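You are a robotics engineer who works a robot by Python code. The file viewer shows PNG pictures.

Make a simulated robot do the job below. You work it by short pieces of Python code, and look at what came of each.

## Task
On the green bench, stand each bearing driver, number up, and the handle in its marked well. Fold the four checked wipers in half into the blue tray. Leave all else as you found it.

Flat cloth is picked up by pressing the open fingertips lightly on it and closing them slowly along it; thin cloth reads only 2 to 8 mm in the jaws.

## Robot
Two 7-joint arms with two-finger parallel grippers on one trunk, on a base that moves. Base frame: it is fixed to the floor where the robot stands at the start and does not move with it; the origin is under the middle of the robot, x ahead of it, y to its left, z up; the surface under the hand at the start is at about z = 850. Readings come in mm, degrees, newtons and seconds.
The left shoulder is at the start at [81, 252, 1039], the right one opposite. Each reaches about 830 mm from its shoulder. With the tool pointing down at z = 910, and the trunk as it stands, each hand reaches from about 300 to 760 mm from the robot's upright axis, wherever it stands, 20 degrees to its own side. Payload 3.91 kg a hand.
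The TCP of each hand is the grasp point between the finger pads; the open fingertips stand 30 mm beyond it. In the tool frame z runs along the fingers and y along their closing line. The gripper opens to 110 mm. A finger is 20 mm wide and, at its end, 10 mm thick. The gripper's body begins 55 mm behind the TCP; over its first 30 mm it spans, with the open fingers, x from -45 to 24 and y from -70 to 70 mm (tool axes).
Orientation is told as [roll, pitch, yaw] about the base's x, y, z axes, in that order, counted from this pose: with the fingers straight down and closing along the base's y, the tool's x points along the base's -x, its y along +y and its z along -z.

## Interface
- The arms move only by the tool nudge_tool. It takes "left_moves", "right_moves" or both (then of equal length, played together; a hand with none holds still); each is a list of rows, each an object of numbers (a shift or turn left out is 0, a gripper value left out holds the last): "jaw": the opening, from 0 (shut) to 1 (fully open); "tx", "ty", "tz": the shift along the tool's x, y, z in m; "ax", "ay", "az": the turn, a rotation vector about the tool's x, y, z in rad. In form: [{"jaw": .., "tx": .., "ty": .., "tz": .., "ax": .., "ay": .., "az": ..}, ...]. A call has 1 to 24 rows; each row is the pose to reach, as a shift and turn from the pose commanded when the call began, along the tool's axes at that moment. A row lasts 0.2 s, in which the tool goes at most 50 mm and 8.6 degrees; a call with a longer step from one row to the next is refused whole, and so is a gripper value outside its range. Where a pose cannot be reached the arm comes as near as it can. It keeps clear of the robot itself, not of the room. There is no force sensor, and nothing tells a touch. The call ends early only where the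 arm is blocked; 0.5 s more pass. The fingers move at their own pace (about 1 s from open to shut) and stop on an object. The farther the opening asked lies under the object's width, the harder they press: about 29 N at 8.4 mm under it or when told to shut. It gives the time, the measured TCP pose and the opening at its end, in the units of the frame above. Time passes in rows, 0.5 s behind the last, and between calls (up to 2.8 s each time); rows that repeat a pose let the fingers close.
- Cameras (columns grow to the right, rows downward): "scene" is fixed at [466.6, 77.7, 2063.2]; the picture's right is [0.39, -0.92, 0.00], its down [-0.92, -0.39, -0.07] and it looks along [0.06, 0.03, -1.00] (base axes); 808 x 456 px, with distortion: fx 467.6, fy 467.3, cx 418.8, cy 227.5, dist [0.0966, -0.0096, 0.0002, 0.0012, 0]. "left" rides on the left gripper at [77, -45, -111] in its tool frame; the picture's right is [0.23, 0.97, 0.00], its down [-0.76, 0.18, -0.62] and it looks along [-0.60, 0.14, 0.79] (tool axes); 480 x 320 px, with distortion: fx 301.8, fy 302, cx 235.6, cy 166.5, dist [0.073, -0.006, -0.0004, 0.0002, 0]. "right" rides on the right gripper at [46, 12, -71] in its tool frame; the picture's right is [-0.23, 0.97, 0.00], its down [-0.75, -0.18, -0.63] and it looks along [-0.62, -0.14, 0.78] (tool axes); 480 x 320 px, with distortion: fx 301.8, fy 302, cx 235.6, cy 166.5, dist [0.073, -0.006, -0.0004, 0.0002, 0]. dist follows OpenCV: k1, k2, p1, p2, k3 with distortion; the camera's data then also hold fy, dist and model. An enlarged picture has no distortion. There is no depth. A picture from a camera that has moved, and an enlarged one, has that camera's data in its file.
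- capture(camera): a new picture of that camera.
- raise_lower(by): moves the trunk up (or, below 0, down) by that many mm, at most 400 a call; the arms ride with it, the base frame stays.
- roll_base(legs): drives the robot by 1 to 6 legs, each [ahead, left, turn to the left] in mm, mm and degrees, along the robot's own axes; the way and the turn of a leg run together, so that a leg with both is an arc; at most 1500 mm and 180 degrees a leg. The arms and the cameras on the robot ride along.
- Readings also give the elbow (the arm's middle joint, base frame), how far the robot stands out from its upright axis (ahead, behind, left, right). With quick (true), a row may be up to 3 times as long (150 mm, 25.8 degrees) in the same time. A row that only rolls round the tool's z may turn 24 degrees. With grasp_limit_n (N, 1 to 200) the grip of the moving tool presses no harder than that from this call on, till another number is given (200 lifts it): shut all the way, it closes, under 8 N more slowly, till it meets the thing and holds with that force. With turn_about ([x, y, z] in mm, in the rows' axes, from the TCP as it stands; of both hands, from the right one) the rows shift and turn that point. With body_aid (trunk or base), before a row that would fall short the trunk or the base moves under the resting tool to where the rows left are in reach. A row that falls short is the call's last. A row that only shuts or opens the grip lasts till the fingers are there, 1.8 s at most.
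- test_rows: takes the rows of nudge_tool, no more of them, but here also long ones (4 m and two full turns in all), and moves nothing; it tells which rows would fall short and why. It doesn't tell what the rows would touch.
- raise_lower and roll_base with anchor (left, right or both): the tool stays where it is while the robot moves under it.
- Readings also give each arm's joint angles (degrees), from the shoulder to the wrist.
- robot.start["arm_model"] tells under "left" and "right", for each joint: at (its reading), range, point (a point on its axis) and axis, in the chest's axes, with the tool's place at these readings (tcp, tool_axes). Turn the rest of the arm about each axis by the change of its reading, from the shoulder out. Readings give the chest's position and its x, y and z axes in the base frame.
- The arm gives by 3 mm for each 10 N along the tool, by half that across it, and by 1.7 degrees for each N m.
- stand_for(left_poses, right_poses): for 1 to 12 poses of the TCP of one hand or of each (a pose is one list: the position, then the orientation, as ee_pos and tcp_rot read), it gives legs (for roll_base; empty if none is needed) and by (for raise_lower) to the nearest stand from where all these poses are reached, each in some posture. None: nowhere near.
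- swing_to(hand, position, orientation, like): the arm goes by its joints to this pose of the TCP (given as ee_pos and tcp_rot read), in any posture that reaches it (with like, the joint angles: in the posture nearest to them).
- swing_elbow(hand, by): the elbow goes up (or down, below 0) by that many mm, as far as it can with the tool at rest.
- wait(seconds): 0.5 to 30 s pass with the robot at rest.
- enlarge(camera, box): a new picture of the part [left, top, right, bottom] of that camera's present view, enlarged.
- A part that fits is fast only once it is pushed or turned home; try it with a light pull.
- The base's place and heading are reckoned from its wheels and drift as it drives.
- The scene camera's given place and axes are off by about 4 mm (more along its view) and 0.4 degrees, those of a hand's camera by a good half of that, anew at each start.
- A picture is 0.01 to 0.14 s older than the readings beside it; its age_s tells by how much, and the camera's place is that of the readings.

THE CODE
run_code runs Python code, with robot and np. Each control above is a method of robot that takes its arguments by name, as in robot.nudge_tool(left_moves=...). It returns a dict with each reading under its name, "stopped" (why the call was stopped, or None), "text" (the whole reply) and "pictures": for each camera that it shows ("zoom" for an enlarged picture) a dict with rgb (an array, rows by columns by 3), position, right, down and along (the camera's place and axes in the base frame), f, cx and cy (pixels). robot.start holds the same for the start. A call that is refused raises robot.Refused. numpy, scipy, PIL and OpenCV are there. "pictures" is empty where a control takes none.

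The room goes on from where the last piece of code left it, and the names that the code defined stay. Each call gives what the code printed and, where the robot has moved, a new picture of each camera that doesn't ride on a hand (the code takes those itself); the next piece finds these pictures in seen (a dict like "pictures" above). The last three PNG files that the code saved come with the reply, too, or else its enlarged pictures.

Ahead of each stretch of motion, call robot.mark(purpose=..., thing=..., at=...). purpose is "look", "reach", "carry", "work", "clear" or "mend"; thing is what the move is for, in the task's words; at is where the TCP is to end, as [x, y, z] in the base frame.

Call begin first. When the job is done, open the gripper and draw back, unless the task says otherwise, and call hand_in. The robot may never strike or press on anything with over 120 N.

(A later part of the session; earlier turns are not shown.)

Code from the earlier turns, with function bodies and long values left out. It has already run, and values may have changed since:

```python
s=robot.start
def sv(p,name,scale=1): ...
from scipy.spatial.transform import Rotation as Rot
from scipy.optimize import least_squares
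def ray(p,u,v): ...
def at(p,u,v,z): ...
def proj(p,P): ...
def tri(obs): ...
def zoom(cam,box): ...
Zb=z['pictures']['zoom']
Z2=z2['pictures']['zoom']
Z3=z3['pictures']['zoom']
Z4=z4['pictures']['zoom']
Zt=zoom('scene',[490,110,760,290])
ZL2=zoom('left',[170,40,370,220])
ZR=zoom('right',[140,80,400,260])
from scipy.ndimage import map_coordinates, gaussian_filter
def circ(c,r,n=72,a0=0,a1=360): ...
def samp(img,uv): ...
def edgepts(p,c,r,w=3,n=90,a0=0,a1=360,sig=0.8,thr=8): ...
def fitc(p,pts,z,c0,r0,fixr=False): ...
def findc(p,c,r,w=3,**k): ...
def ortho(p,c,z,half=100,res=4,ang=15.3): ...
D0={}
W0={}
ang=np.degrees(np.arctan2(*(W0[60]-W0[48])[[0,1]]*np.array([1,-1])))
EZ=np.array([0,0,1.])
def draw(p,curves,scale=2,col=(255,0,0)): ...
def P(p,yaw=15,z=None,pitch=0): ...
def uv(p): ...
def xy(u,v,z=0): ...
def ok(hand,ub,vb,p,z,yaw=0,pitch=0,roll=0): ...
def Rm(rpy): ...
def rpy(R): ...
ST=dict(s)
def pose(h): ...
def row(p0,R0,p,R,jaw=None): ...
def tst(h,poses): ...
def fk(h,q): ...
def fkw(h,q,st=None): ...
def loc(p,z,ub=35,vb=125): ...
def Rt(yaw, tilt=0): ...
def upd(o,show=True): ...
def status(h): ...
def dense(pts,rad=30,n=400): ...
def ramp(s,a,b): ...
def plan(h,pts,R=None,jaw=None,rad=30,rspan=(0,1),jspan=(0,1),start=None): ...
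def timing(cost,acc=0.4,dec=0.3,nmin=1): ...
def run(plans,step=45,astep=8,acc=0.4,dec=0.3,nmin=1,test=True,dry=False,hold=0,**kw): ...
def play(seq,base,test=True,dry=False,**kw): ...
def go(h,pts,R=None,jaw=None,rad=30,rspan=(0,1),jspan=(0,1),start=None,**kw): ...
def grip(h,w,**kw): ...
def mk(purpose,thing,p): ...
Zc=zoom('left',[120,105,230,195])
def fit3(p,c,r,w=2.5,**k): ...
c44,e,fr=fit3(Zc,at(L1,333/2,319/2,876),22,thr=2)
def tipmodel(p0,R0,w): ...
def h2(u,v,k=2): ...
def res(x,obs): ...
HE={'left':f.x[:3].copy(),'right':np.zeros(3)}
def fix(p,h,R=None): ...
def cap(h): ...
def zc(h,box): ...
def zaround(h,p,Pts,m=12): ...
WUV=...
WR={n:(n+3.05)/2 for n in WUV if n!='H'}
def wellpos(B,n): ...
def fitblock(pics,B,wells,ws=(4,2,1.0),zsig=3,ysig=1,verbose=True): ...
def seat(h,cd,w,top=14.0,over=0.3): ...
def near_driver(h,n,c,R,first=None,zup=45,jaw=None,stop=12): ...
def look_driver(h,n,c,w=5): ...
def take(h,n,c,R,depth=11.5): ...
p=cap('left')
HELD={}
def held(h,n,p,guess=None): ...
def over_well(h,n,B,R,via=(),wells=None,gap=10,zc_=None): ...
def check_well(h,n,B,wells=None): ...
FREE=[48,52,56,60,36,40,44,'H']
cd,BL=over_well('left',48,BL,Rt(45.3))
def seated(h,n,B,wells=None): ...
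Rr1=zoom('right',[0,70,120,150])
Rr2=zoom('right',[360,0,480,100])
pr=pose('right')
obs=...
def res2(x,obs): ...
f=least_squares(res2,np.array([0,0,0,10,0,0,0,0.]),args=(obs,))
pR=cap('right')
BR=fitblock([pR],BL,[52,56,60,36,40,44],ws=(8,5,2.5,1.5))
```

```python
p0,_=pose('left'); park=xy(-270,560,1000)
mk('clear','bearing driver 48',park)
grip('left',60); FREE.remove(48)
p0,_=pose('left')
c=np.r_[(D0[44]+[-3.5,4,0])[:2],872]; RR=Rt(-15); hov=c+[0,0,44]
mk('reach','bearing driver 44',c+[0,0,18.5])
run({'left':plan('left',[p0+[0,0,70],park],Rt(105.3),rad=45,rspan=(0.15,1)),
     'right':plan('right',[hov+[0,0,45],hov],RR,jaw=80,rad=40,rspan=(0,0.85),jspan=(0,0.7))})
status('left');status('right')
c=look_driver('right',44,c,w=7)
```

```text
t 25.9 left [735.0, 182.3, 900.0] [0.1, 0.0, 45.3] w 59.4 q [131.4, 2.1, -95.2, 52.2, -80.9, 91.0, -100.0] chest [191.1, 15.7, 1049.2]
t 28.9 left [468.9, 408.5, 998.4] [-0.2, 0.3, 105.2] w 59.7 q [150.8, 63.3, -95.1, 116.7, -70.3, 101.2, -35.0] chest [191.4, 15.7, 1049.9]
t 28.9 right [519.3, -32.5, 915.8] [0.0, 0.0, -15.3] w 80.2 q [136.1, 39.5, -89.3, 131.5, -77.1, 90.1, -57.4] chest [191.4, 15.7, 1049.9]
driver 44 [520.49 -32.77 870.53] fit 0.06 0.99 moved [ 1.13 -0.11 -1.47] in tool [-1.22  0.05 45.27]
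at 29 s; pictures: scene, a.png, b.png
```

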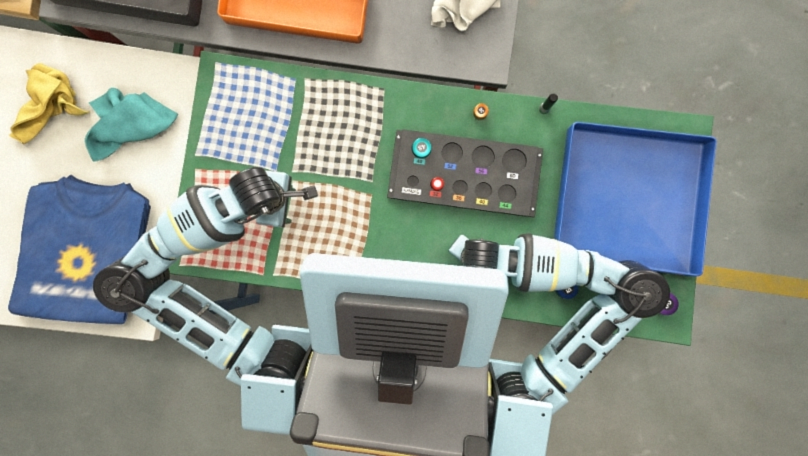

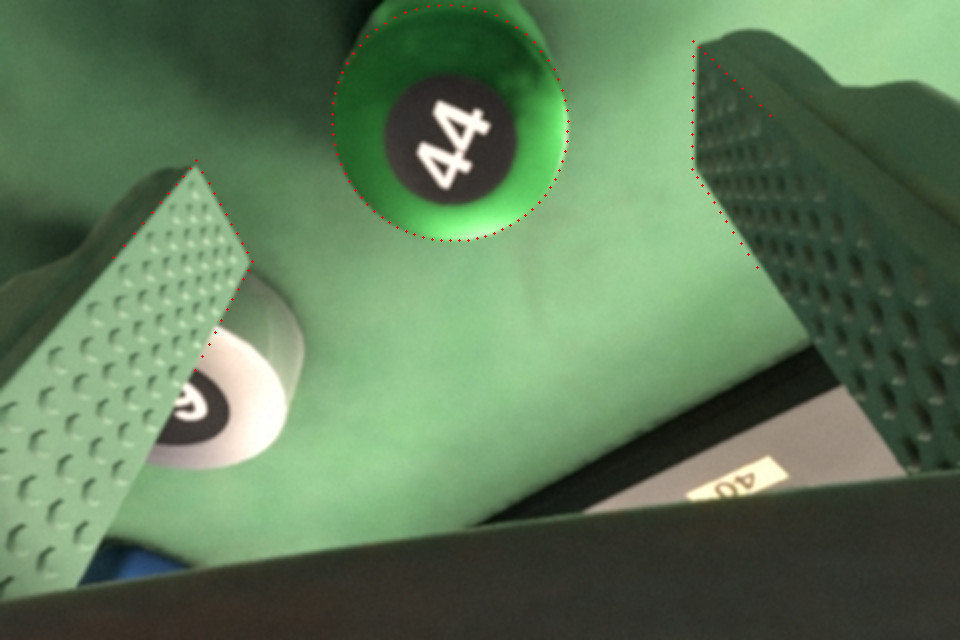

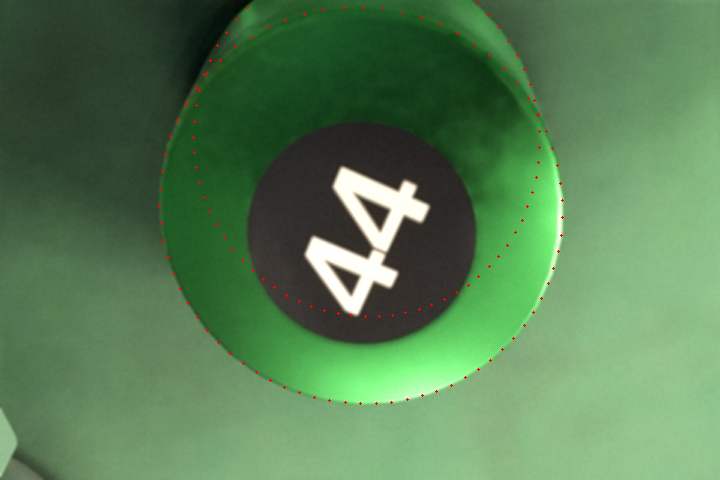

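```python
def Bax(B):
    t=np.radians(B[3]); return np.array([np.sin(t),-np.cos(t),0]),np.array([np.cos(t),np.sin(t),0])
def b2w(B,q):
    u,v=Bax(B); q=np.atleast_2d(q); return np.array(B[:3])+q[:,:1]*u+q[:,1:2]*v
def search(p,img,B,Q,Nn,w,thr):
    ts=np.linspace(-w,w,41); out=[]
    Pq=Q[:,None,:]+ts[None,:,None]*Nn[:,None,:]; Pw=b2w(B,Pq.reshape(-1,2))
    dep=((Pw-p['position'])@p['along']).reshape(len(Q),-1); rad_=np.linalg.norm(Pw-p['position'],axis=1).reshape(len(Q),-1)
    px=proj(p,Pw).reshape(len(Q),-1,2)
    okk=(dep/rad_>0.55).all(1)&(px.min((1,2))>2)&(px[...,0].max(1)<img.shape[1]-3)&(px[...,1].max(1)<img.shape[0]-3)
    for i in np.where(okk)[0]:
        v=samp(img,px[i]); g=gaussian_filter(np.linalg.norm(np.gradient(v,axis=0),axis=1)/np.linalg.norm(px[i,1]-px[i,0]),1.2)
        k=np.argmax(g)
        if g[k]>thr and 1<k<len(ts)-2: out.append((i,px[i,k],ts[k]))
    return out
def seg(a,b,nrm,st=1.5):
    n=max(2,int(np.linalg.norm(np.subtract(b,a))/st)); return np.linspace(a,b,n),np.tile(nrm,(n,1)).astype(float)
BS=np.r_[W0[48],ang]; imgb=gaussian_filter(Zb['rgb'].astype(float),(0.6,0.6,0))
FE={}
for n in WUV:
    a=np.radians(np.arange(0,360,3)); Nn=np.stack([np.cos(a),np.sin(a)],1); FE['w%s'%n]=(np.array(WUV[n])+WR[n]*Nn,Nn)
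    if n=='H': continue
    u0,v0=WUV[n]; top=v0-WR[n]-0.9; bot=top-13.5; parts=[]; offs=[]
    for (a,b,nr) in (((u0-12,bot),(u0+12,bot),(0,-1)),((u0-14.2,bot+1.5),(u0-14.2,top-1.5),(-1,0)),((u0+14.2,bot+1.5),(u0+14.2,top-1.5),(1,0)),((u0-13,top),(u0+13,top),(0,1))):
        Q,Nn=seg(a,b,nr); m=np.median([t for _,_,t in search(Zb,imgb,BS,Q,Nn,1.3,3)]); offs.append(round(m,2)); parts.append((Q+m*Nn,Nn))
    print(n,offs); FE['l%s'%n]=(np.vstack([x[0] for x in parts]),np.vstack([x[1] for x in parts]))
for nm,a,b,nr in (('far',(-50,44),(295,44),(0,1)),('right',(297.7,-130),(297.7,40),(1,0)),('near',(40,-137.3),(290,-137.3),(0,-1))):
    Q,Nn=seg(a,b,nr,2.5); o_=search(Zb,imgb,BS,Q,Nn,3,1.5); m=np.median([t for _,_,t in o_]); print(nm,m,np.std([t for _,_,t in o_]),len(o_)); FE[nm]=(Q+m*Nn,Nn)
def occluded(p,h,px,nd):
    # rays that pass through the fingers, the gripper body or the held driver
    p0,R0=pose(h); o,d=ray(p,*px); o=R0.T@(o-p0); d=R0.T@d; w=ST[h+'_gripper_width']
    T=np.linspace(10,260,126); X=o+T[:,None]*d
    fing=(abs(X[:,0])<12.5)&(abs(X[:,1])>w/2-2)&(abs(X[:,1])<w/2+np.where(X[:,2]>8,13,20))&(X[:,2]<32)
    body=(X[:,0]<19)&(X[:,0]>-45)&(abs(X[:,1])<60)&(X[:,2]<-53)
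    m=fing|body
    if nd:
        Xw=X@R0.T+p0; c=p0+R0@HELD[h]; m|=(np.linalg.norm(Xw[:,:2]-c[:2],axis=1)<nd/2+1.5)&(Xw[:,2]<c[2]+3)&(Xw[:,2]>c[2]-25.5)
    return m.any()
def fitB(pics,B,h=None,nd=0,ws=(4,2,1.0),zsig=3,ysig=0.3,skip=(),show=None):
    B=np.array(B,float); B0=B.copy()
    keys=[k for k in FE if k not in skip and not(k[0]=='w' and k[1:] not in [str(x) for x in FREE])]
    Q=np.vstack([FE[k][0] for k in keys]);Nn=np.vstack([FE[k][1] for k in keys]);K=np.concatenate([[k]*len(FE[k][0]) for k in keys])
    imgs=[gaussian_filter(p['rgb'].astype(float),(0.8,0.8,0)) for p in pics]
    for w in ws:
        O=[];Dr=[];I=[];PX=[]
        for j,(p,img) in enumerate(zip(pics,imgs)):
            for i,px,t in search(p,img,B,Q,Nn,w,1.5):
                if h and occluded(p,h,px,nd): continue
                o,d=ray(p,*px);O.append(o);Dr.append(d);I.append(i)
        O=np.array(O);Dr=np.array(Dr);I=np.array(I)
        def f(x):
            X=O+Dr*((x[2]-O[:,2])/Dr[:,2])[:,None]-x[:3]; u,v=Bax(x)
            return np.r_[((np.stack([X@u,X@v],1)-Q[I])*Nn[I]).sum(1),(x[2]-B0[2])/zsig*0.3,(x[3]-B0[3])/ysig*0.3]
        for sc in (w/3,0.3,0.2): sol=least_squares(f,B,loss='cauchy',f_scale=sc); B=sol.x
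    r_=f(B)[:-2]; inl=abs(r_)<0.35
    print('block',B,{str(k):(int(inl[K[I]==k].sum()),int((K[I]==k).sum())) for k in sorted(set(K[I]))})
    global LASTIN; LASTIN=b2w(B,Q[I[inl]])
    return B
def tiles(h): return [zc(h,b) for b in ([0,0,240,160],[240,0,480,160],[0,130,240,290],[240,130,480,290])]
def check_well(h,n,B,wells=None,ws=(4,2,1)):
    p=cap(h); p0,R0=pose(h)
    cd,Za=held(h,n,p,p0+R0@HELD[h])
    B=fitB(tiles(h),B,h,n,ws=ws)
    print('well-driver',wellpos(B,n)-cd)
    sv(draw(p,[LASTIN,circ(cd,n/2)],2),'a.png'); sv(draw(Za,[circ(cd,n/2),circ(cd-[0,0,24],n/2),circ(wellpos(B,n),WR[n])],1.5),'b.png')
    return cd,B
g=take('right',44,c,RR)
p=cap('right'); cd,Za=held('right',44,p)
BR[:3]=W0[48]+[-2,3.7,0]; BR[2]=863.5; BR[3]=14.9
cd,BR=over_well('right',44,BR,RR,via=[g+[0,0,55]],zc_=g[2]+55)
```

```text
48 [np.float64(-0.23), np.float64(0.06), np.float64(-0.06), np.float64(-0.06)]
52 [np.float64(-0.16), np.float64(0.06), np.float64(0.0), np.float64(-0.13)]
56 [np.float64(-0.06), np.float64(0.0), np.float64(0.06), np.float64(-0.26)]
60 [np.float64(0.1), np.float64(-0.13), np.float64(0.32), np.float64(-0.2)]
32 [np.float64(-0.2), np.float64(-0.06), np.float64(0.06), np.float64(0.0)]
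36 [np.float64(-0.13), np.float64(-0.06), np.float64(0.06), np.float64(-0.13)]
40 [np.float64(0.0), np.float64(-0.06), np.float64(0.26), np.float64(-0.2)]
44 [np.float64(0.0), np.float64(-0.32), np.float64(0.26), np.float64(-0.26)]
far 0.2999999999999998 0.14127508058109428 138
right -0.30000000000000027 0.18109743310388648 68
near -0.1499999999999999 0.1415097169808491 100
t 30.0 right [520.1, -33.2, 888.6] [0.0, 0.0, -14.7] w 80.2 q [132.9, 39.7, -91.5, 132.4, -81.7, 88.5, -57.6] chest [191.4, 15.6, 1049.9]
t 30.8 right [520.8, -32.8, 888.6] [0.0, 0.0, -14.7] w 42.6 q [132.8, 39.6, -91.4, 132.2, -81.7, 88.6, -57.7] chest [191.3, 15.7, 1049.9]
held [520.51 -33.12 870.87] fit 0.09 0.97 tool [ 0.2  -0.38 17.73]
t 33.0 right [709.8, -60.4, 915.5] [0.0, 0.1, -15.2] w 42.6 q [132.4, 40.7, -90.8, 96.6, -82.8, 94.1, -93.6] chest [191.5, 15.6, 1049.8]
held [710.29 -61.15 896.38] fit 0.11 0.96 tool [-0.7  -0.59 19.12]
block [729.87 187.64 861.06  15.42] {'l44': (16, 16), 'l56': (7, 11), 'l60': (23, 23), 'near': (9, 13), 'right': (39, 41), 'w44': (12, 18), 'w56': (4, 16), 'w60': (29, 40)}
well-driver [ -1.89   0.18 -35.31]
at 33 s; pictures: scene, a.png, b.png
```

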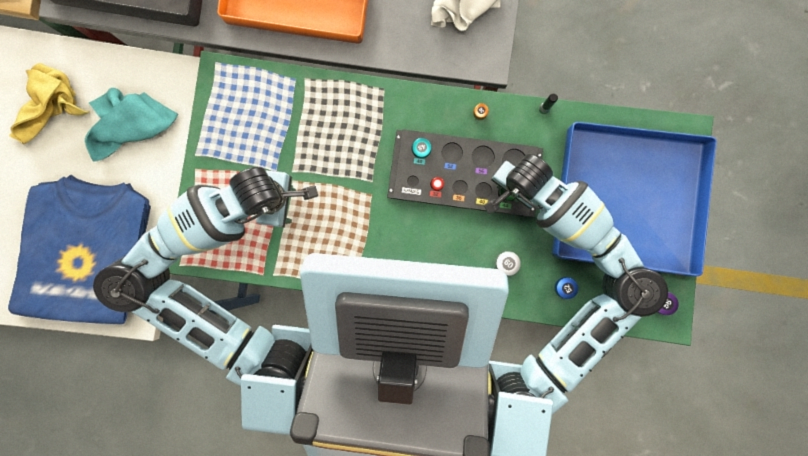

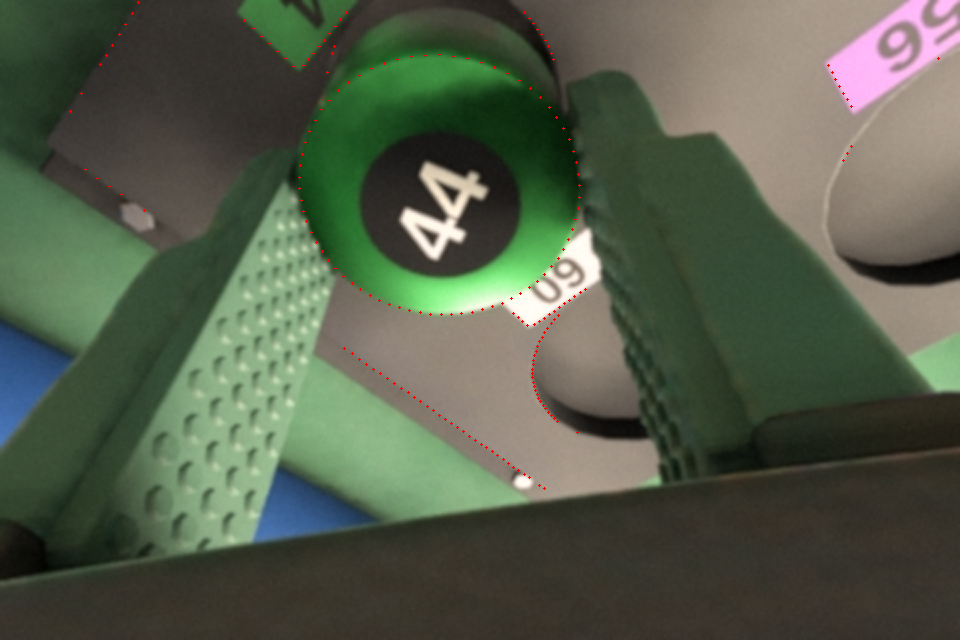

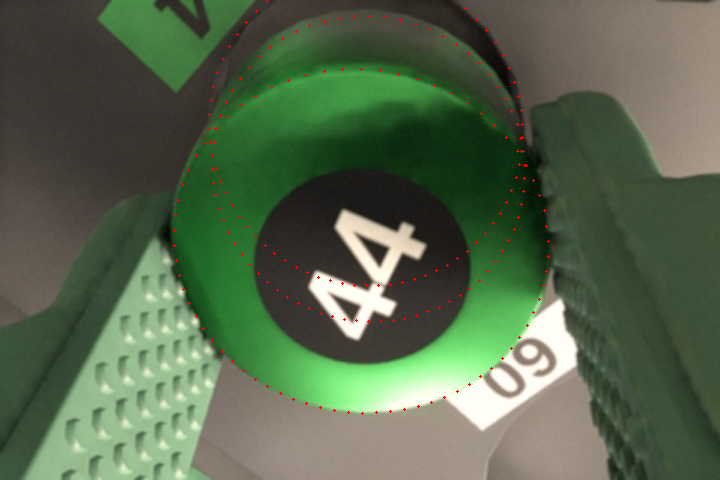

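```python
# label geometry from earlier sharp pictures
cl,rl,e,fr,pts=findc(Zc,c44+[0,0,2],12,2,thr=3); print(cl-c44,rl,rl/22,e)
o=Zc['position']; d=(cl-o); t_=((c44-o)[:2]@d[:2])/(d[:2]@d[:2]); print('label on axis',o+d*t_-c44,rl*t_,rl*t_/22)
for n,pp in ((56,Z3),(40,Z3),(52,Z3),(36,Z4),(60,Z2)):
    cl,rl,e,fr,pts=findc(pp,D0[n]+[0,0,2],n*0.275,2,thr=3); o=pp['position']; d=(cl-o); t_=((D0[n]-o)[:2]@d[:2])/(d[:2]@d[:2]); print(n,o+d*t_-D0[n],rl*t_/(n/2))
T=tiles('right')
def rotcam(p,rv):
    p=dict(p); M=Rot.from_rotvec(np.radians(rv)).as_matrix()
    for k in('right','down','along'): p[k]=M@p[k]
    return p
im=[draw(t,[circ(wellpos(BR,k),WR[k],120) for k in (56,60,44)]+[b2w(BR,FE[k][0]) for k in ('l56','l60','l44','near','right','far')],1.5) for t in T]
sv(np.vstack([np.hstack(im[:2]),np.hstack(im[2:])]),'a.png')
```

```text
[0.06 0.11 2.  ] 12.638763459078714 0.5744892481399415 0.052879012821898996
label on axis [-0.03  0.07  2.12] 12.630435674230808 0.5741107124650368
56 [-0.14 -0.03  2.4 ] 0.5641725639062828
40 [-0.15 -0.03  2.27] 0.5610841766237413
52 [-0.12 -0.03  1.69] 0.5633951001382388
36 [ 0.   -0.11  1.76] 0.5620117320739445
60 [-0.28 -0.11  3.07] 0.5610610748234912
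at 33 s; pictures: a.png
```

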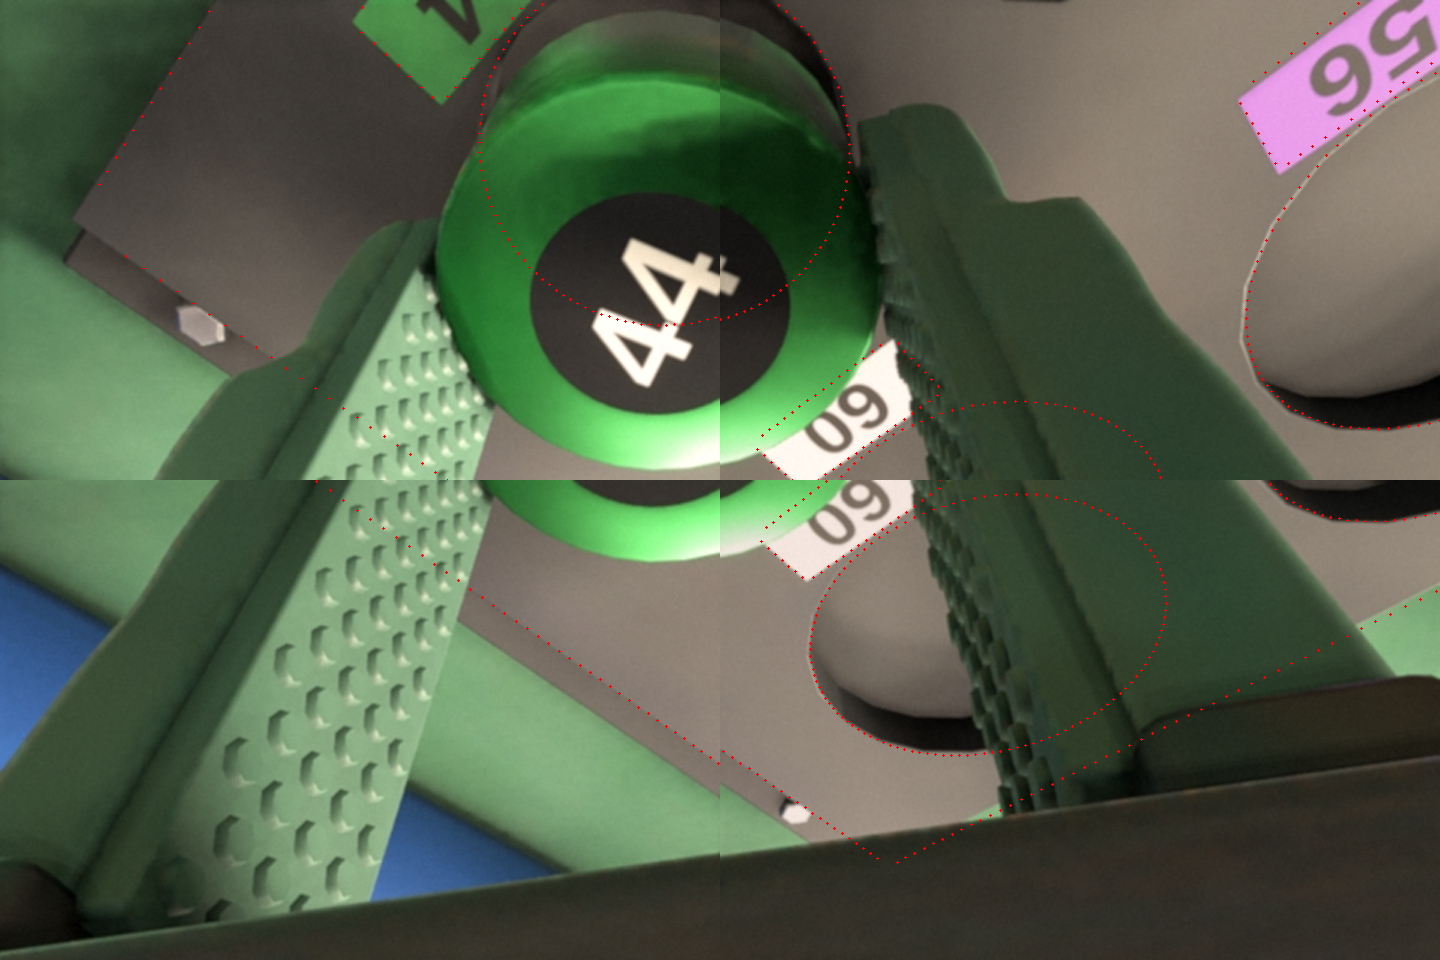

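```python
def vert(p,top_px,bot_px,z):
    A=at(p,*top_px,z); zs=np.linspace(0,70,701); q=proj(p,A-zs[:,None]*EZ); i=np.argmin(np.linalg.norm(q-bot_px,axis=1)); return zs[i],q[i]-bot_px
print('step',vert(ZL2,h2(822,149,3),h2(818,129,3),873),'flange',vert(ZL2,h2(903,126,3),h2(898,112,3),865))
def fitlab(p,c,n,w=2.5):
    r_=0.5625*n/2; o=np.array(p['position']); cl=np.array(c)+[0,0,2]
    for ww in (w,1.2,0.8):
        c2,rr,e,fr,pts=findc(p,cl,r_,ww,thr=3); cl=o+(c2-o)*r_/rr
    return cl-[0,0,2],e,fr
p=cap('right'); p0,R0=pose('right'); Za=zaround('right',p,circ(cd,22),25)
cl,e,fr=fitlab(Za,cd,44); print(cl,e,fr,R0.T@(cl-p0),'well-driver',wellpos(BR,44)-cl)
sv(draw(Za,[circ(cl,22),circ(cl+[0,0,2],0.5625*22),circ(cl-[0,0,23.6],22),circ(wellpos(BR,44),WR[44])],2),'a.png')
cl2,e,fr=fitlab(Zc,c44,44); print(cl2,c44); sv(draw(Zc,[circ(cl2,22),circ(cl2-[0,0,23.6],22)],2),'b.png')
```

```text
step (np.float64(9.200000000000001), array([-0.9 ,  0.32])) flange (np.float64(6.7), array([-0.43,  0.23]))
[709.73 -60.58 898.07] 0.043421326598164 1.0 [-0.01 -0.2  17.43] well-driver [ -1.32  -0.38 -37.01]
[515.47 -31.17 881.25] [518.29 -30.07 877.45]
at 33 s; pictures: a.png, b.png
```

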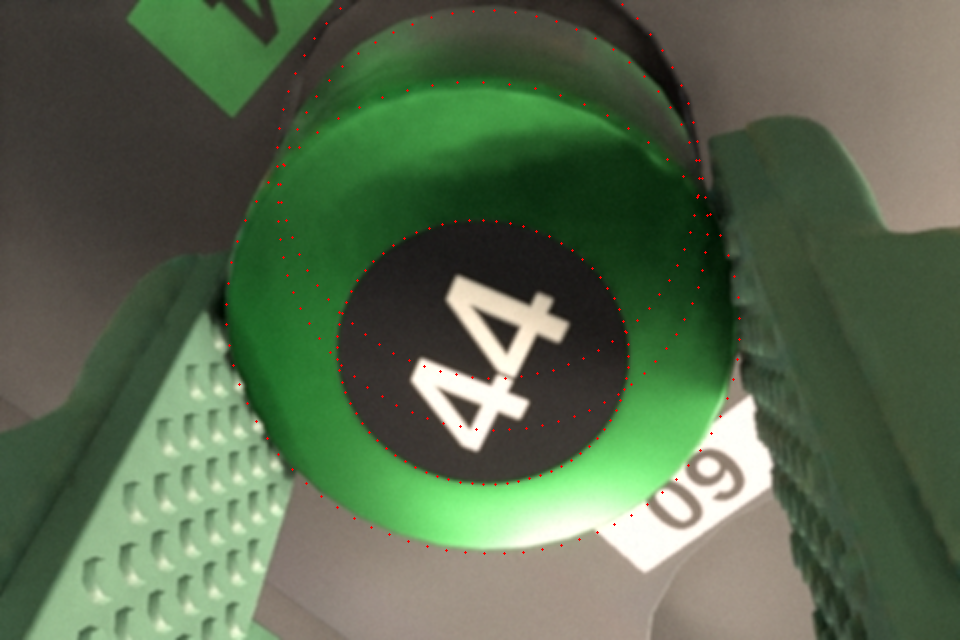

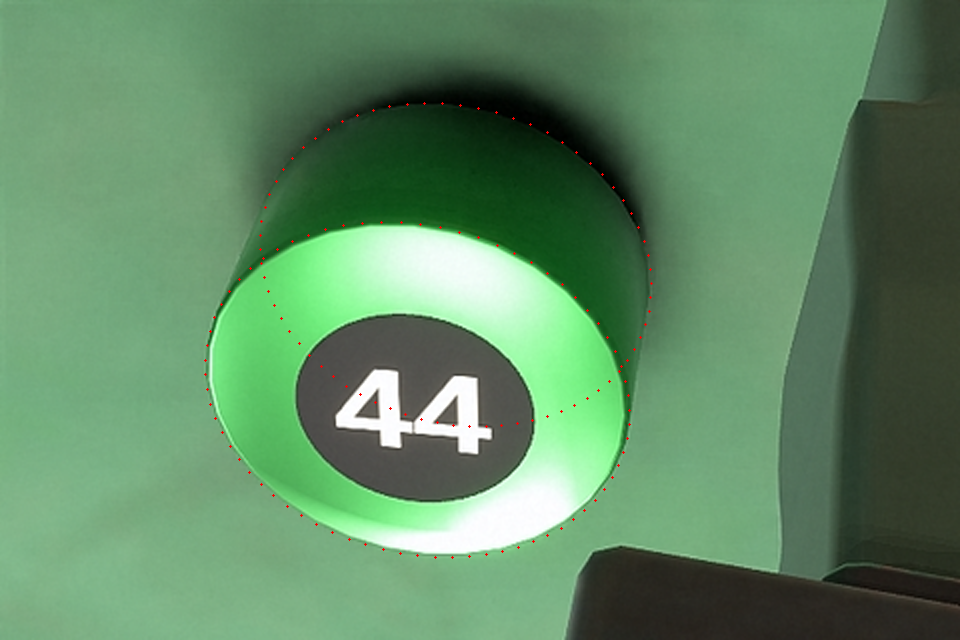

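```python
LR=0.570
def fitlab(p,c,n,w=2.5):
    r_=LR*n/2; o=np.array(p['position']); cl=np.array(c)+[0,0,2]
    for ww in (w,1.2,0.8):
        c2,rr,e,fr,pts=findc(p,cl,r_,ww,thr=3); cl=o+(c2-o)*r_/rr
    return cl-[0,0,2],e,fr
def held(h,n,p,guess=None):
    p0,R0=pose(h); g=p0+R0@np.array([0,0,18.5]) if guess is None else guess
    Za=zaround(h,p,circ(g,n/2),25)
    cr,e1,f1=fit3(Za,g,n/2,w=3,thr=2); cd,e,fr=fitlab(Za,cr,n); print('held',cd,'fit',round(e,2),round(fr,2),'rim-label',cr-cd,'tool',R0.T@(cd-p0))
    HELD[h]=R0.T@(cd-p0)
    return cd,Za
def seated(h,n,B):
    p=cap(h); p0,R0=pose(h)
    cd,Za=held(h,n,p,p0+R0@HELD[h])
    B2=fitB(tiles(h),B,h,n,ws=(2,1),skip=('w%s'%n,))
    d=cd-wellpos(B2,n); print('seated offset',d); sv(Za,'c.png',1.5)
    return d
cd,Za=held('right',44,p,cl)
e=seat('right',cd,wellpos(BR,44),top=14.0,over=0.6)
d=seated('right',44,BR)
```

```text
held [710.2  -60.92 896.94] fit 0.04 1.0 rim-label [ 0.06 -0.14 -0.45] tool [-0.56 -0.39 18.56]
t 34.2 right [707.8, -61.0, 895.2] [0.0, 0.0, -15.2] w 42.6 q [130.4, 41.3, -91.4, 97.8, -84.5, 92.3, -93.1] chest [191.1, 15.6, 1049.9]
delta [ -1.8   -0.05 -22.48] err [-0.2  -0.55  2.18]
held [708.25 -61.62 876.72] fit 0.04 1.0 rim-label [ 0.05 -0.22 -0.5 ] tool [-0.59 -0.48 18.48]
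block [731.31 187.36 861.13  15.16] {'l44': (19, 26), 'l56': (17, 17), 'l60': (36, 36), 'near': (13, 16), 'right': (26, 30), 'w40': (17, 23), 'w56': (7, 9), 'w60': (20, 35)}
seated offset [-0.45 -0.47 15.59]
at 34 s; pictures: scene, c.png
```

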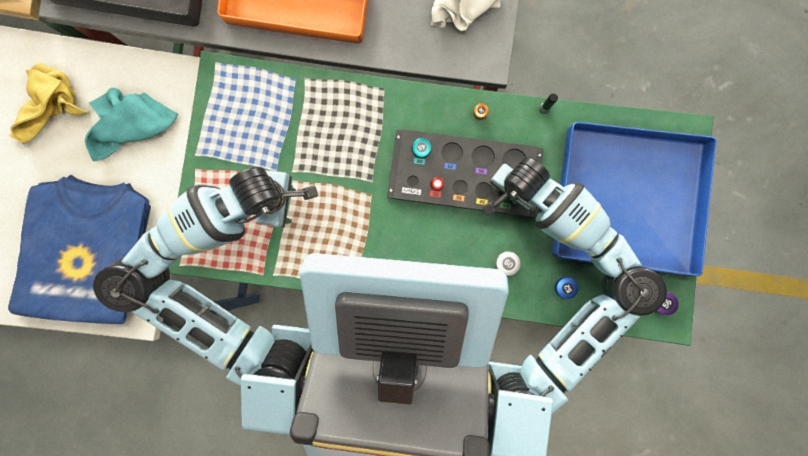

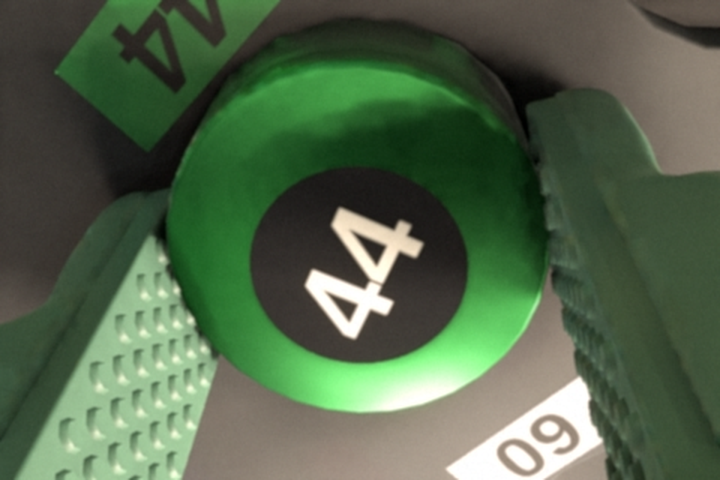

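```python
FREE.remove(44)
# tray: outer wall top/bottom at the far-left corner, and corners of rim and floor (scene zoom at 1.5x)
def t15(u,v): return h2(u,v,1.5)
for z_ in (895,905,915):
    print(z_,'rim',[uv(at(Zt,*t15(*q),z_)).round() for q in ((430,44),(946,112),(897,628),(369,556))])
print('base left wall',uv(at(Zt,*t15(406,90),846)),uv(at(Zt,*t15(354,540),846)))
print('floor corners',[uv(at(Zt,*t15(*q),850)).round() for q in ((893,141),(850,611),(434,78))])
# from the right camera at the start: near-left corner top and bottom
zz,_=vert(fix(ZR,'right',Rm(s['right_tcp_rot'])),h2(403,460),h2(398,368),900); print('wall height',zz,_)
for yaw in (15,5,-5):
    R=Rt(yaw)
    print(yaw,[tst('right',[(np.r_[D0[n][:2],960],R),(np.r_[D0[n][:2],888],R)])[:70] for n in (52,40,56)])
```

```text
895 rim [array([385., 868.]), array([730., 868.]), array([729., 523.]), array([383., 524.])]
905 rim [array([382., 865.]), array([724., 864.]), array([723., 523.]), array([380., 524.])]
915 rim [array([379., 861.]), array([718., 861.]), array([717., 522.]), array([377., 523.])]
base left wall [385.98 850.11] [385.44 535.86]
floor corners [array([722., 858.]), array([722., 532.]), array([403., 860.])]
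wall height 44.400000000000006 [ 1.04 -0.04]
15 ['every row is in reach', 'every row is in reach', 'right hand would fall short: row 1, 2 (row 1: joint 7 at its end (1 is']
5 ['every row is in reach', 'every row is in reach', 'right hand would fall short: row 2 (row 2: joint 7 at its end (1 is at']
-5 ['every row is in reach', 'every row is in reach', 'every row is in reach']
at 34 s; pictures: scene
```

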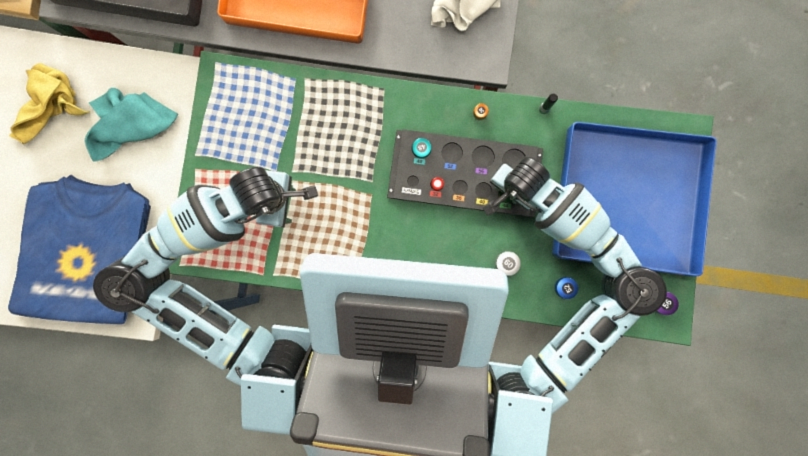

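```python
def look_driver(h,n,c,w=5):
    p=cap(h); c1=np.array(c,float)
    Za=zaround(h,p,circ(c1,n/2),30)
    cl,rr,e,fr,_=findc(Za,c1+[0,0,2],LR*n/2,w,thr=3)
    c1,e,fr=fitlab(Za,cl-[0,0,2],n,w=2)
    cr,e2,f2=fit3(Za,c1,n/2,w=1.5,thr=2)
    p0,R0=pose(h); print('driver',n,c1,'fit',round(e,2),round(fr,2),'rim-label',cr-c1,'moved',c1-c,'in tool',R0.T@(c1-p0))
    sv(draw(p,[tipmodel(p0,R0,ST[h+'_gripper_width']),circ(c1,n/2)],2),'a.png')
    return c1
def release(h,n):
    mk('clear','bearing driver %d'%n,pose(h)[0]+[0,0,45]); grip(h,n+8)
release('right',44)
OR=np.array([-2.5,4,0])
c=near_driver('right',40,np.r_[(D0[40]+OR)[:2],870.5],RR,zup=58,stop=12)
```

```text
t 34.9 right [707.8, -61.4, 893.7] [-0.1, 0.1, -15.2] w 51.8 q [130.3, 41.2, -91.5, 97.8, -84.6, 92.3, -93.0] chest [191.3, 15.5, 1049.8]
t 37.9 right [559.2, -429.0, 911.6] [0.1, -0.1, -15.0] w 75.6 q [134.7, 107.9, -86.3, 123.3, -84.9, 103.6, -134.0] chest [191.4, 15.6, 1049.3]
driver 40 [ 557.89 -430.09  871.31] fit 0.08 1.0 rim-label [-3.12  2.51  7.47] moved [-0.23 -1.18  0.81] in tool [ 1.05 -1.46 40.29]
at 38 s; pictures: scene, a.png
```

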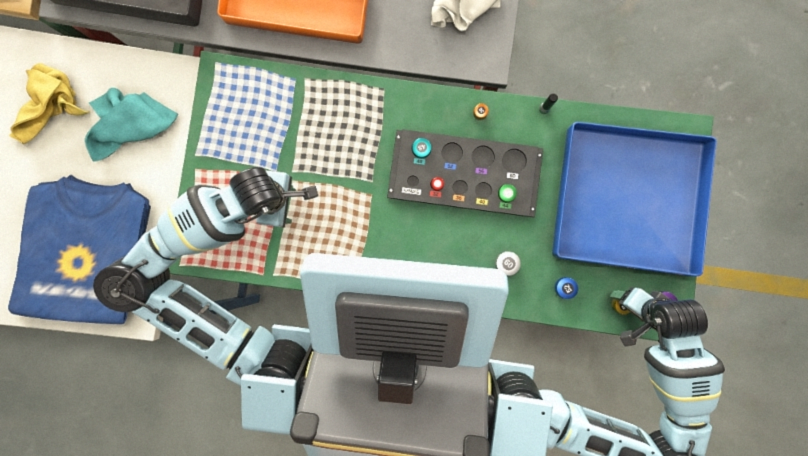

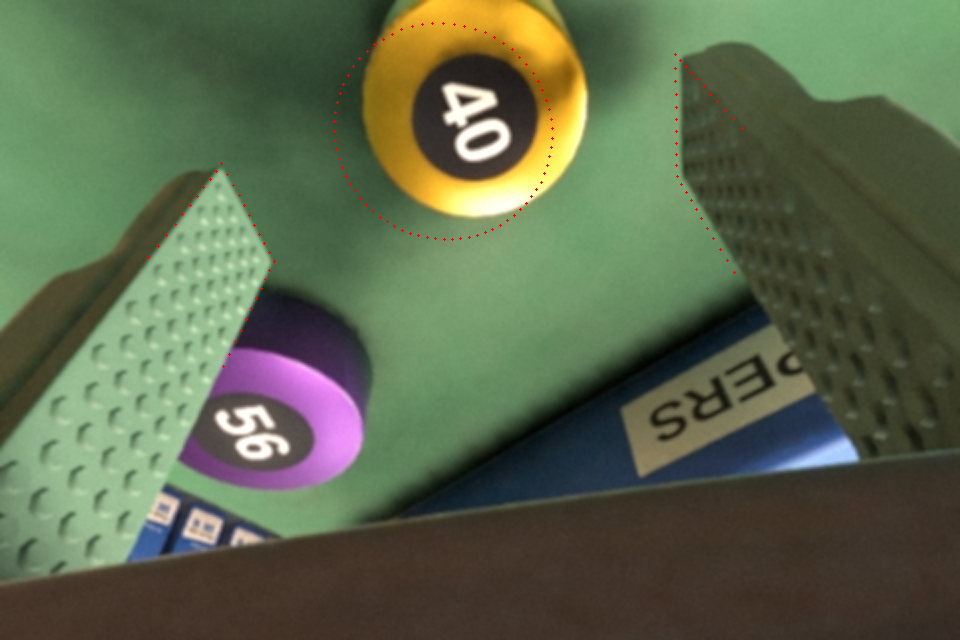

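```python
def coarse(p,c,n,rng=16):
    img=gaussian_filter(p['rgb'].astype(float),(0.7,0.7,0)); r_=LR*n/2
    a=np.radians(np.arange(0,360,10)); d=np.stack([np.cos(a),np.sin(a),0*a],1)
    gx=np.arange(-rng,rng+.1,0.75); G=np.stack(np.meshgrid(gx,gx,[2.0]),-1).reshape(-1,3)+c
    def sm(r): return samp(img,proj(p,(G[:,None,:]+r*d).reshape(-1,3))).reshape(len(G),len(a),3)
    i_,o_=sm(r_-1.3),sm(r_+1.3)
    sc=np.minimum(np.linalg.norm(o_-i_,axis=2),50).mean(1)-0.5*(i_.max(2)-i_.min(2)).mean(1)-0.5*i_.mean(2).std(1)
    return G[np.argmax(sc)]-[0,0,2]
def look_driver(h,n,c,w=2):
    p=cap(h); c1=coarse(p,np.array(c,float),n)
    Za=zaround(h,p,circ(c1,n/2),15)
    c1,e,fr=fitlab(Za,c1,n,w=2)
    cr,e2,f2=fit3(Za,c1,n/2,w=1.5,thr=2)
    p0,R0=pose(h); print('driver',n,c1,'fit',round(e,2),round(fr,2),'rim-label',cr-c1,'moved',c1-c,'in tool',R0.T@(c1-p0))
    sv(draw(p,[tipmodel(p0,R0,ST[h+'_gripper_width']),circ(c1,n/2)],2),'a.png')
    return c1
c=look_driver('right',40,np.r_[(D0[40]+OR)[:2],870.5])
```

```text
driver 40 [ 557.03 -423.04  869.51] fit 0.02 1.0 rim-label [-0.9   0.41  1.54] moved [-1.09  5.87 -0.99] in tool [ 3.71  5.12 42.09]
at 38 s; pictures: a.png
```

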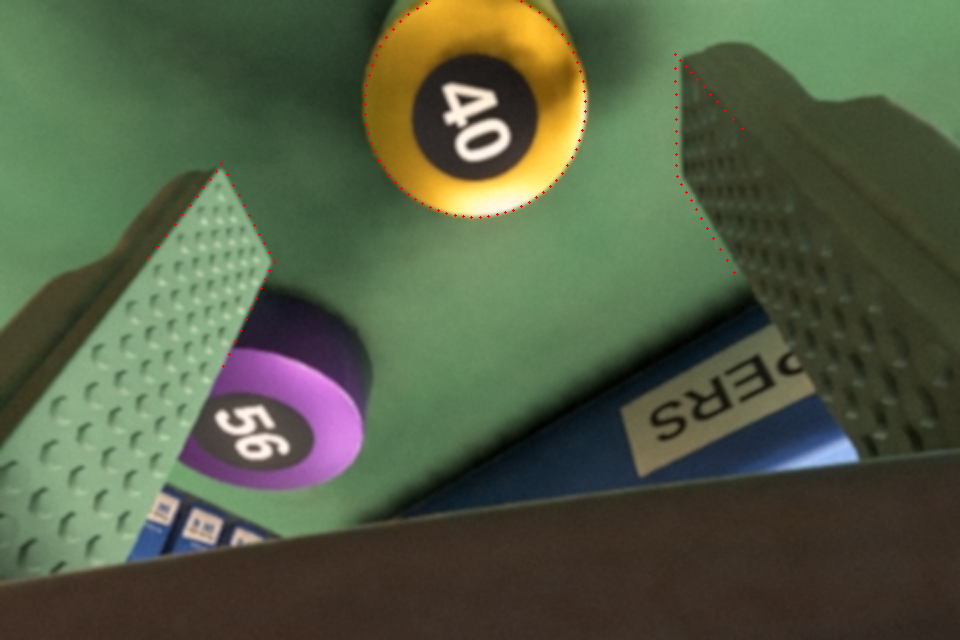

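```python
c=np.array([556.6,-422.8,870.3]); DR={40:c.copy()}
def fetch(h,n,c,R,B,zc_=960):
    g=take(h,n,c,R)
    p=cap(h); cd,Za=held(h,n,p)
    if np.linalg.norm(HELD[h]-[0,0,18.5])>5: sv(p,'a.png',2); raise RuntimeError('odd hold')
    return over_well(h,n,B,R,via=[[g[0],g[1],zc_]],zc_=zc_-10)
cd,BR=fetch('right',40,c,RR,BR,965)
```

```text
t 38.9 right [556.7, -422.2, 889.0] [0.1, -0.1, -15.1] w 75.6 q [132.5, 108.7, -88.8, 125.3, -86.8, 99.4, -133.0] chest [191.5, 15.7, 1049.3]
t 39.7 right [556.5, -422.3, 889.0] [0.1, -0.1, -15.1] w 38.6 q [132.5, 108.8, -88.8, 125.3, -86.8, 99.4, -133.0] chest [191.4, 15.6, 1049.3]
held [ 557.09 -422.95  870.35] fit 0.03 1.0 rim-label [-0.92  0.53  1.08] tool [-0.7  -0.51 18.66]
t 43.1 right [689.9, -0.8, 911.6] [-0.1, 0.3, -14.7] w 38.3 q [127.8, 32.3, -85.0, 95.0, -85.6, 97.0, -87.0] chest [191.4, 15.7, 1049.7]
held [690.48  -1.39 892.96] fit 0.05 1.0 rim-label [-0.89  0.52  1.03] tool [-0.81 -0.39 18.63]
block [731.87 186.79 860.72  15.13] {'l40': (23, 23), 'l44': (16, 22), 'l52': (10, 10), 'l60': (47, 47), 'near': (27, 27), 'right': (1, 3), 'w36': (22, 24), 'w52': (26, 26), 'w60': (44, 65)}
well-driver [  2.85  -1.81 -32.24]
at 43 s; pictures: scene, a.png, b.png
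```

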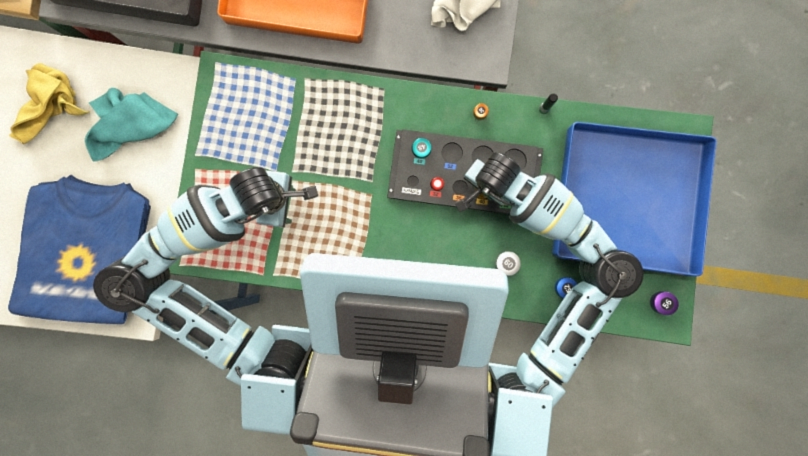

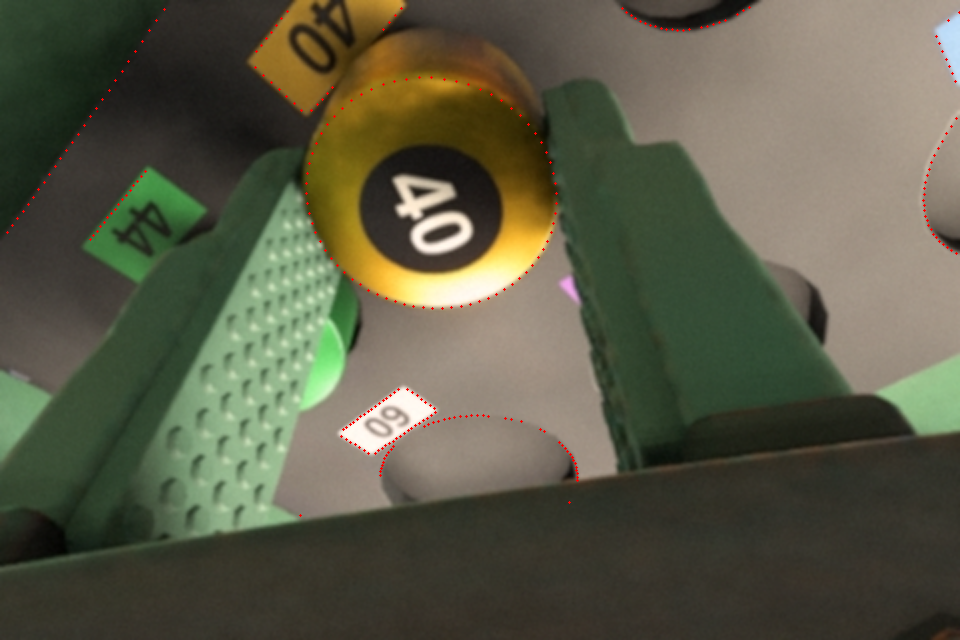

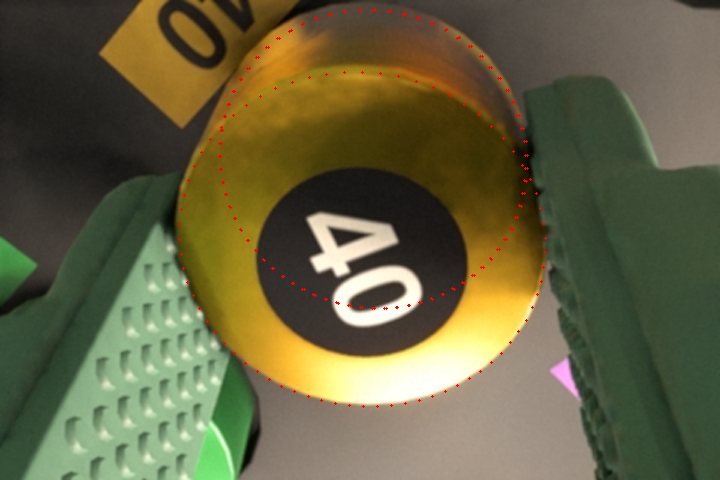

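```python
def held(h,n,p,guess=None):
    p0,R0=pose(h); g=p0+R0@np.array([0,0,18.5]) if guess is None else guess
    Za=zaround(h,p,circ(g,n/2),25)
    cl,e,fr=fitlab(Za,g,n,w=3); cr,e1,f1=fit3(Za,cl,n/2,w=1.5,thr=2)
    cd=0.65*cr+0.35*cl if np.linalg.norm(cr-cl)<2.5 else cl
    print('held',cd,'fit',round(e,2),round(fr,2),'rim-label',cr-cl,'tool',R0.T@(cd-p0))
    HELD[h]=R0.T@(cd-p0)
    return cd,Za
def seat(h,cd,w,top=15.3,over=0.5):
    p0,R0=pose(h); d=np.array([w[0]-cd[0],w[1]-cd[1],w[2]+top-over-cd[2]])
    gap=cd[2]-(top+10)-w[2]
    tgt=p0+d
    go(h,[p0+[d[0],d[1],-max(gap-5,0.5)],tgt],None,rad=2.5,nmin=6 if np.linalg.norm(d[:2])>2.5 else 5)
    e=pose(h)[0]-tgt; print('delta',d,'err',e); return e
cd,Za=held('right',40,cap('right'),cd)
e=seat('right',cd,wellpos(BR,40))
d=seated('right',40,BR)
```

```text
held [689.98  -1.13 893.49] fit 0.04 1.0 rim-label [-0.76  0.42  0.82] tool [-0.26 -0.26 18.11]
t 44.5 right [693.5, -3.0, 895.2] [-0.1, 0.2, -14.7] w 38.3 q [127.0, 32.7, -86.8, 94.9, -86.5, 94.9, -87.7] chest [191.3, 15.6, 1049.7]
delta [  3.35  -2.08 -17.97] err [ 0.25 -0.12  1.57]
held [693.6   -3.25 877.19] fit 0.04 1.0 rim-label [-0.95  0.59  1.19] tool [-0.22 -0.19 18.01]
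block [731.53 186.61 861.14  15.19] {'l40': (28, 28), 'l44': (21, 29), 'l60': (47, 47), 'near': (14, 15), 'w36': (16, 19), 'w60': (33, 45)}
seated offset [ 0.4   0.17 16.05]
at 45 s; pictures: scene, c.png
```

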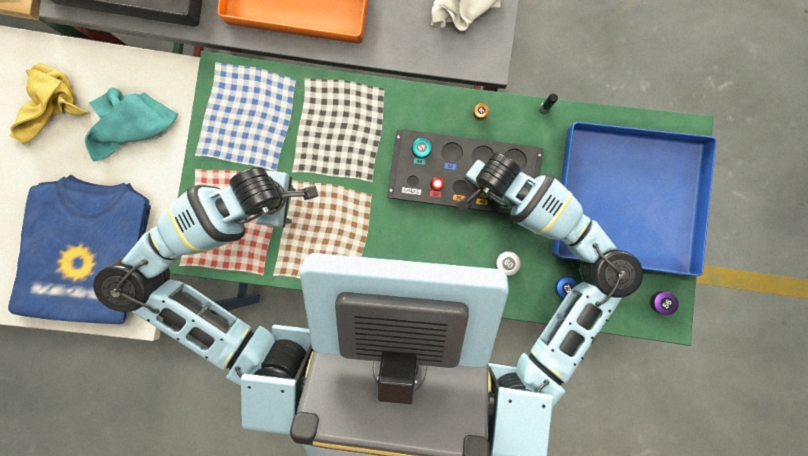

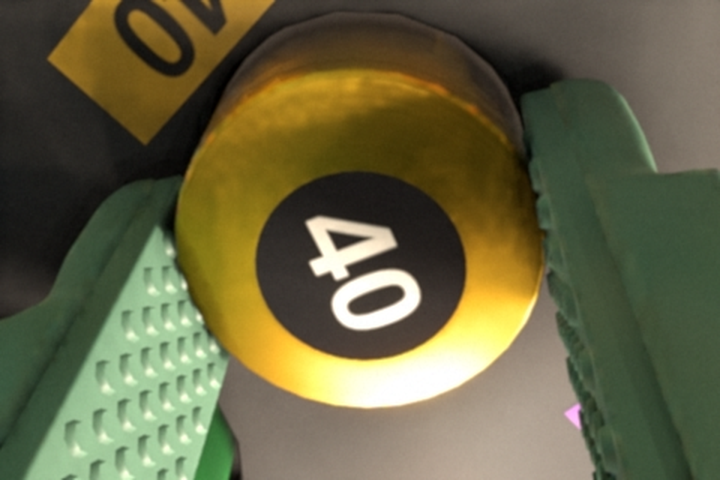

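```python
FREE.remove(40); release('right',40)
c=near_driver('right',52,np.r_[(D0[52]+[-3.5,7.5,0])[:2],870.5],RR,zup=58,stop=12)
```

```text
t 45.1 right [693.4, -2.9, 893.9] [-0.1, 0.1, -14.7] w 48.5 q [126.9, 32.7, -86.9, 95.0, -86.7, 94.8, -87.6] chest [191.4, 15.7, 1049.6]
t 47.9 right [543.0, -285.8, 912.6] [-0.2, 0.0, -15.2] w 87.5 q [125.8, 91.8, -78.0, 138.5, -79.4, 99.6, -102.0] chest [191.3, 15.4, 1051.0]
driver 52 [ 543.48 -285.45  869.97] fit 0.03 1.0 rim-label [-0.82  0.4   1.02] moved [-0.   -0.3  -0.53] in tool [-0.38  0.61 42.63]
at 48 s; pictures: scene, a.png
```

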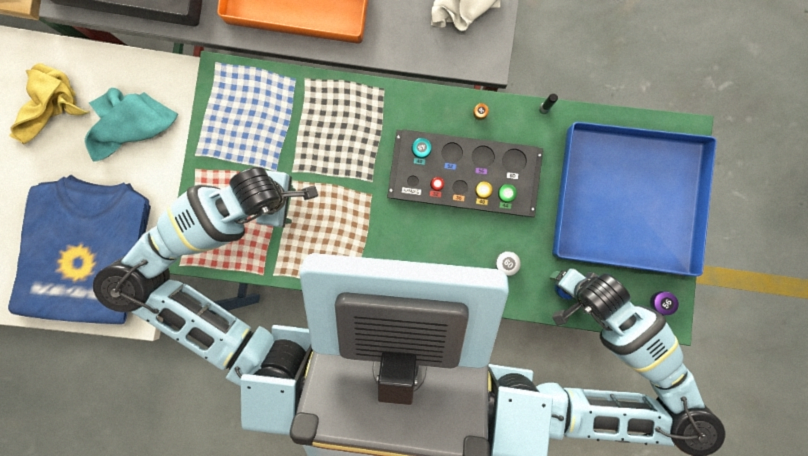

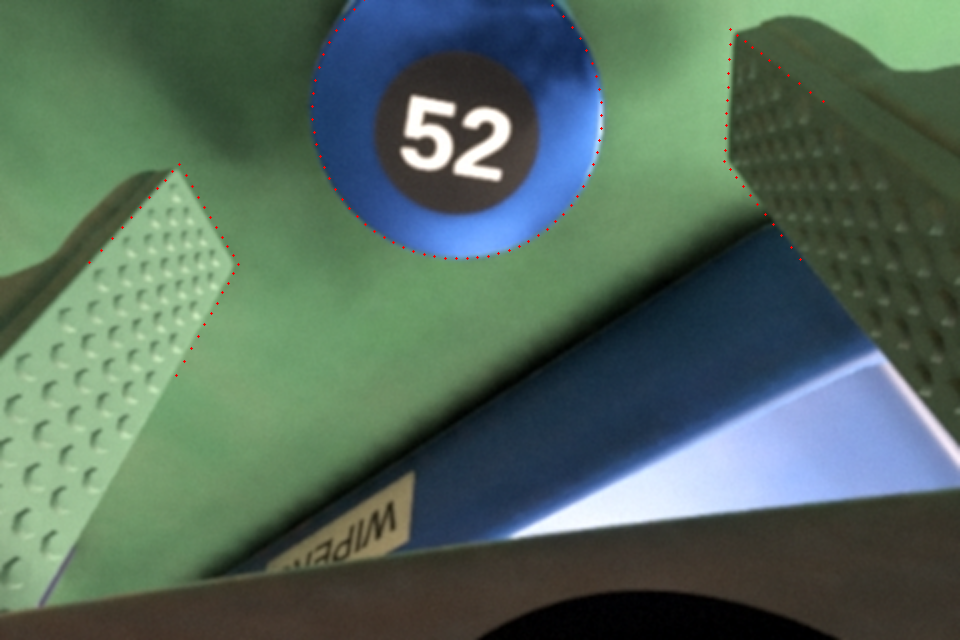

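```python
c=c+[-0.5,0.3,0.5]; DR[52]=c.copy()
cd,BR=fetch('right',52,c,RR,BR,962)
```

```text
t 49.1 right [543.2, -284.4, 889.5] [-0.2, 0.0, -14.7] w 87.5 q [122.6, 92.3, -80.1, 139.3, -83.1, 96.0, -102.8] chest [191.4, 15.4, 1051.0]
t 49.8 right [543.3, -284.6, 889.4] [0.0, 0.2, -14.8] w 50.5 q [122.5, 92.5, -80.0, 139.2, -83.0, 95.8, -102.9] chest [191.4, 15.4, 1051.0]
held [ 543.25 -284.99  870.99] fit 0.04 1.0 rim-label [-0.84  0.4   0.75] tool [-0.12 -0.39 18.41]
t 53.2 right [753.0, 109.2, 913.9] [0.0, -0.2, -14.8] w 50.5 q [129.0, 8.8, -86.9, 59.1, -87.6, 95.9, -99.5] chest [191.6, 16.0, 1048.9]
held [753.93 108.47 894.74] fit 0.03 1.0 rim-label [ 0.07 -0.14 -0.34] tool [-1.02 -0.47 19.16]
block [732.58 184.04 859.87  14.94] {'far': (39, 43), 'l52': (15, 22), 'l56': (27, 35), 'w36': (8, 8), 'w52': (3, 10), 'w56': (3, 16)}
well-driver [ -0.54  -2.45 -34.88]
at 53 s; pictures: scene, a.png, b.png
```

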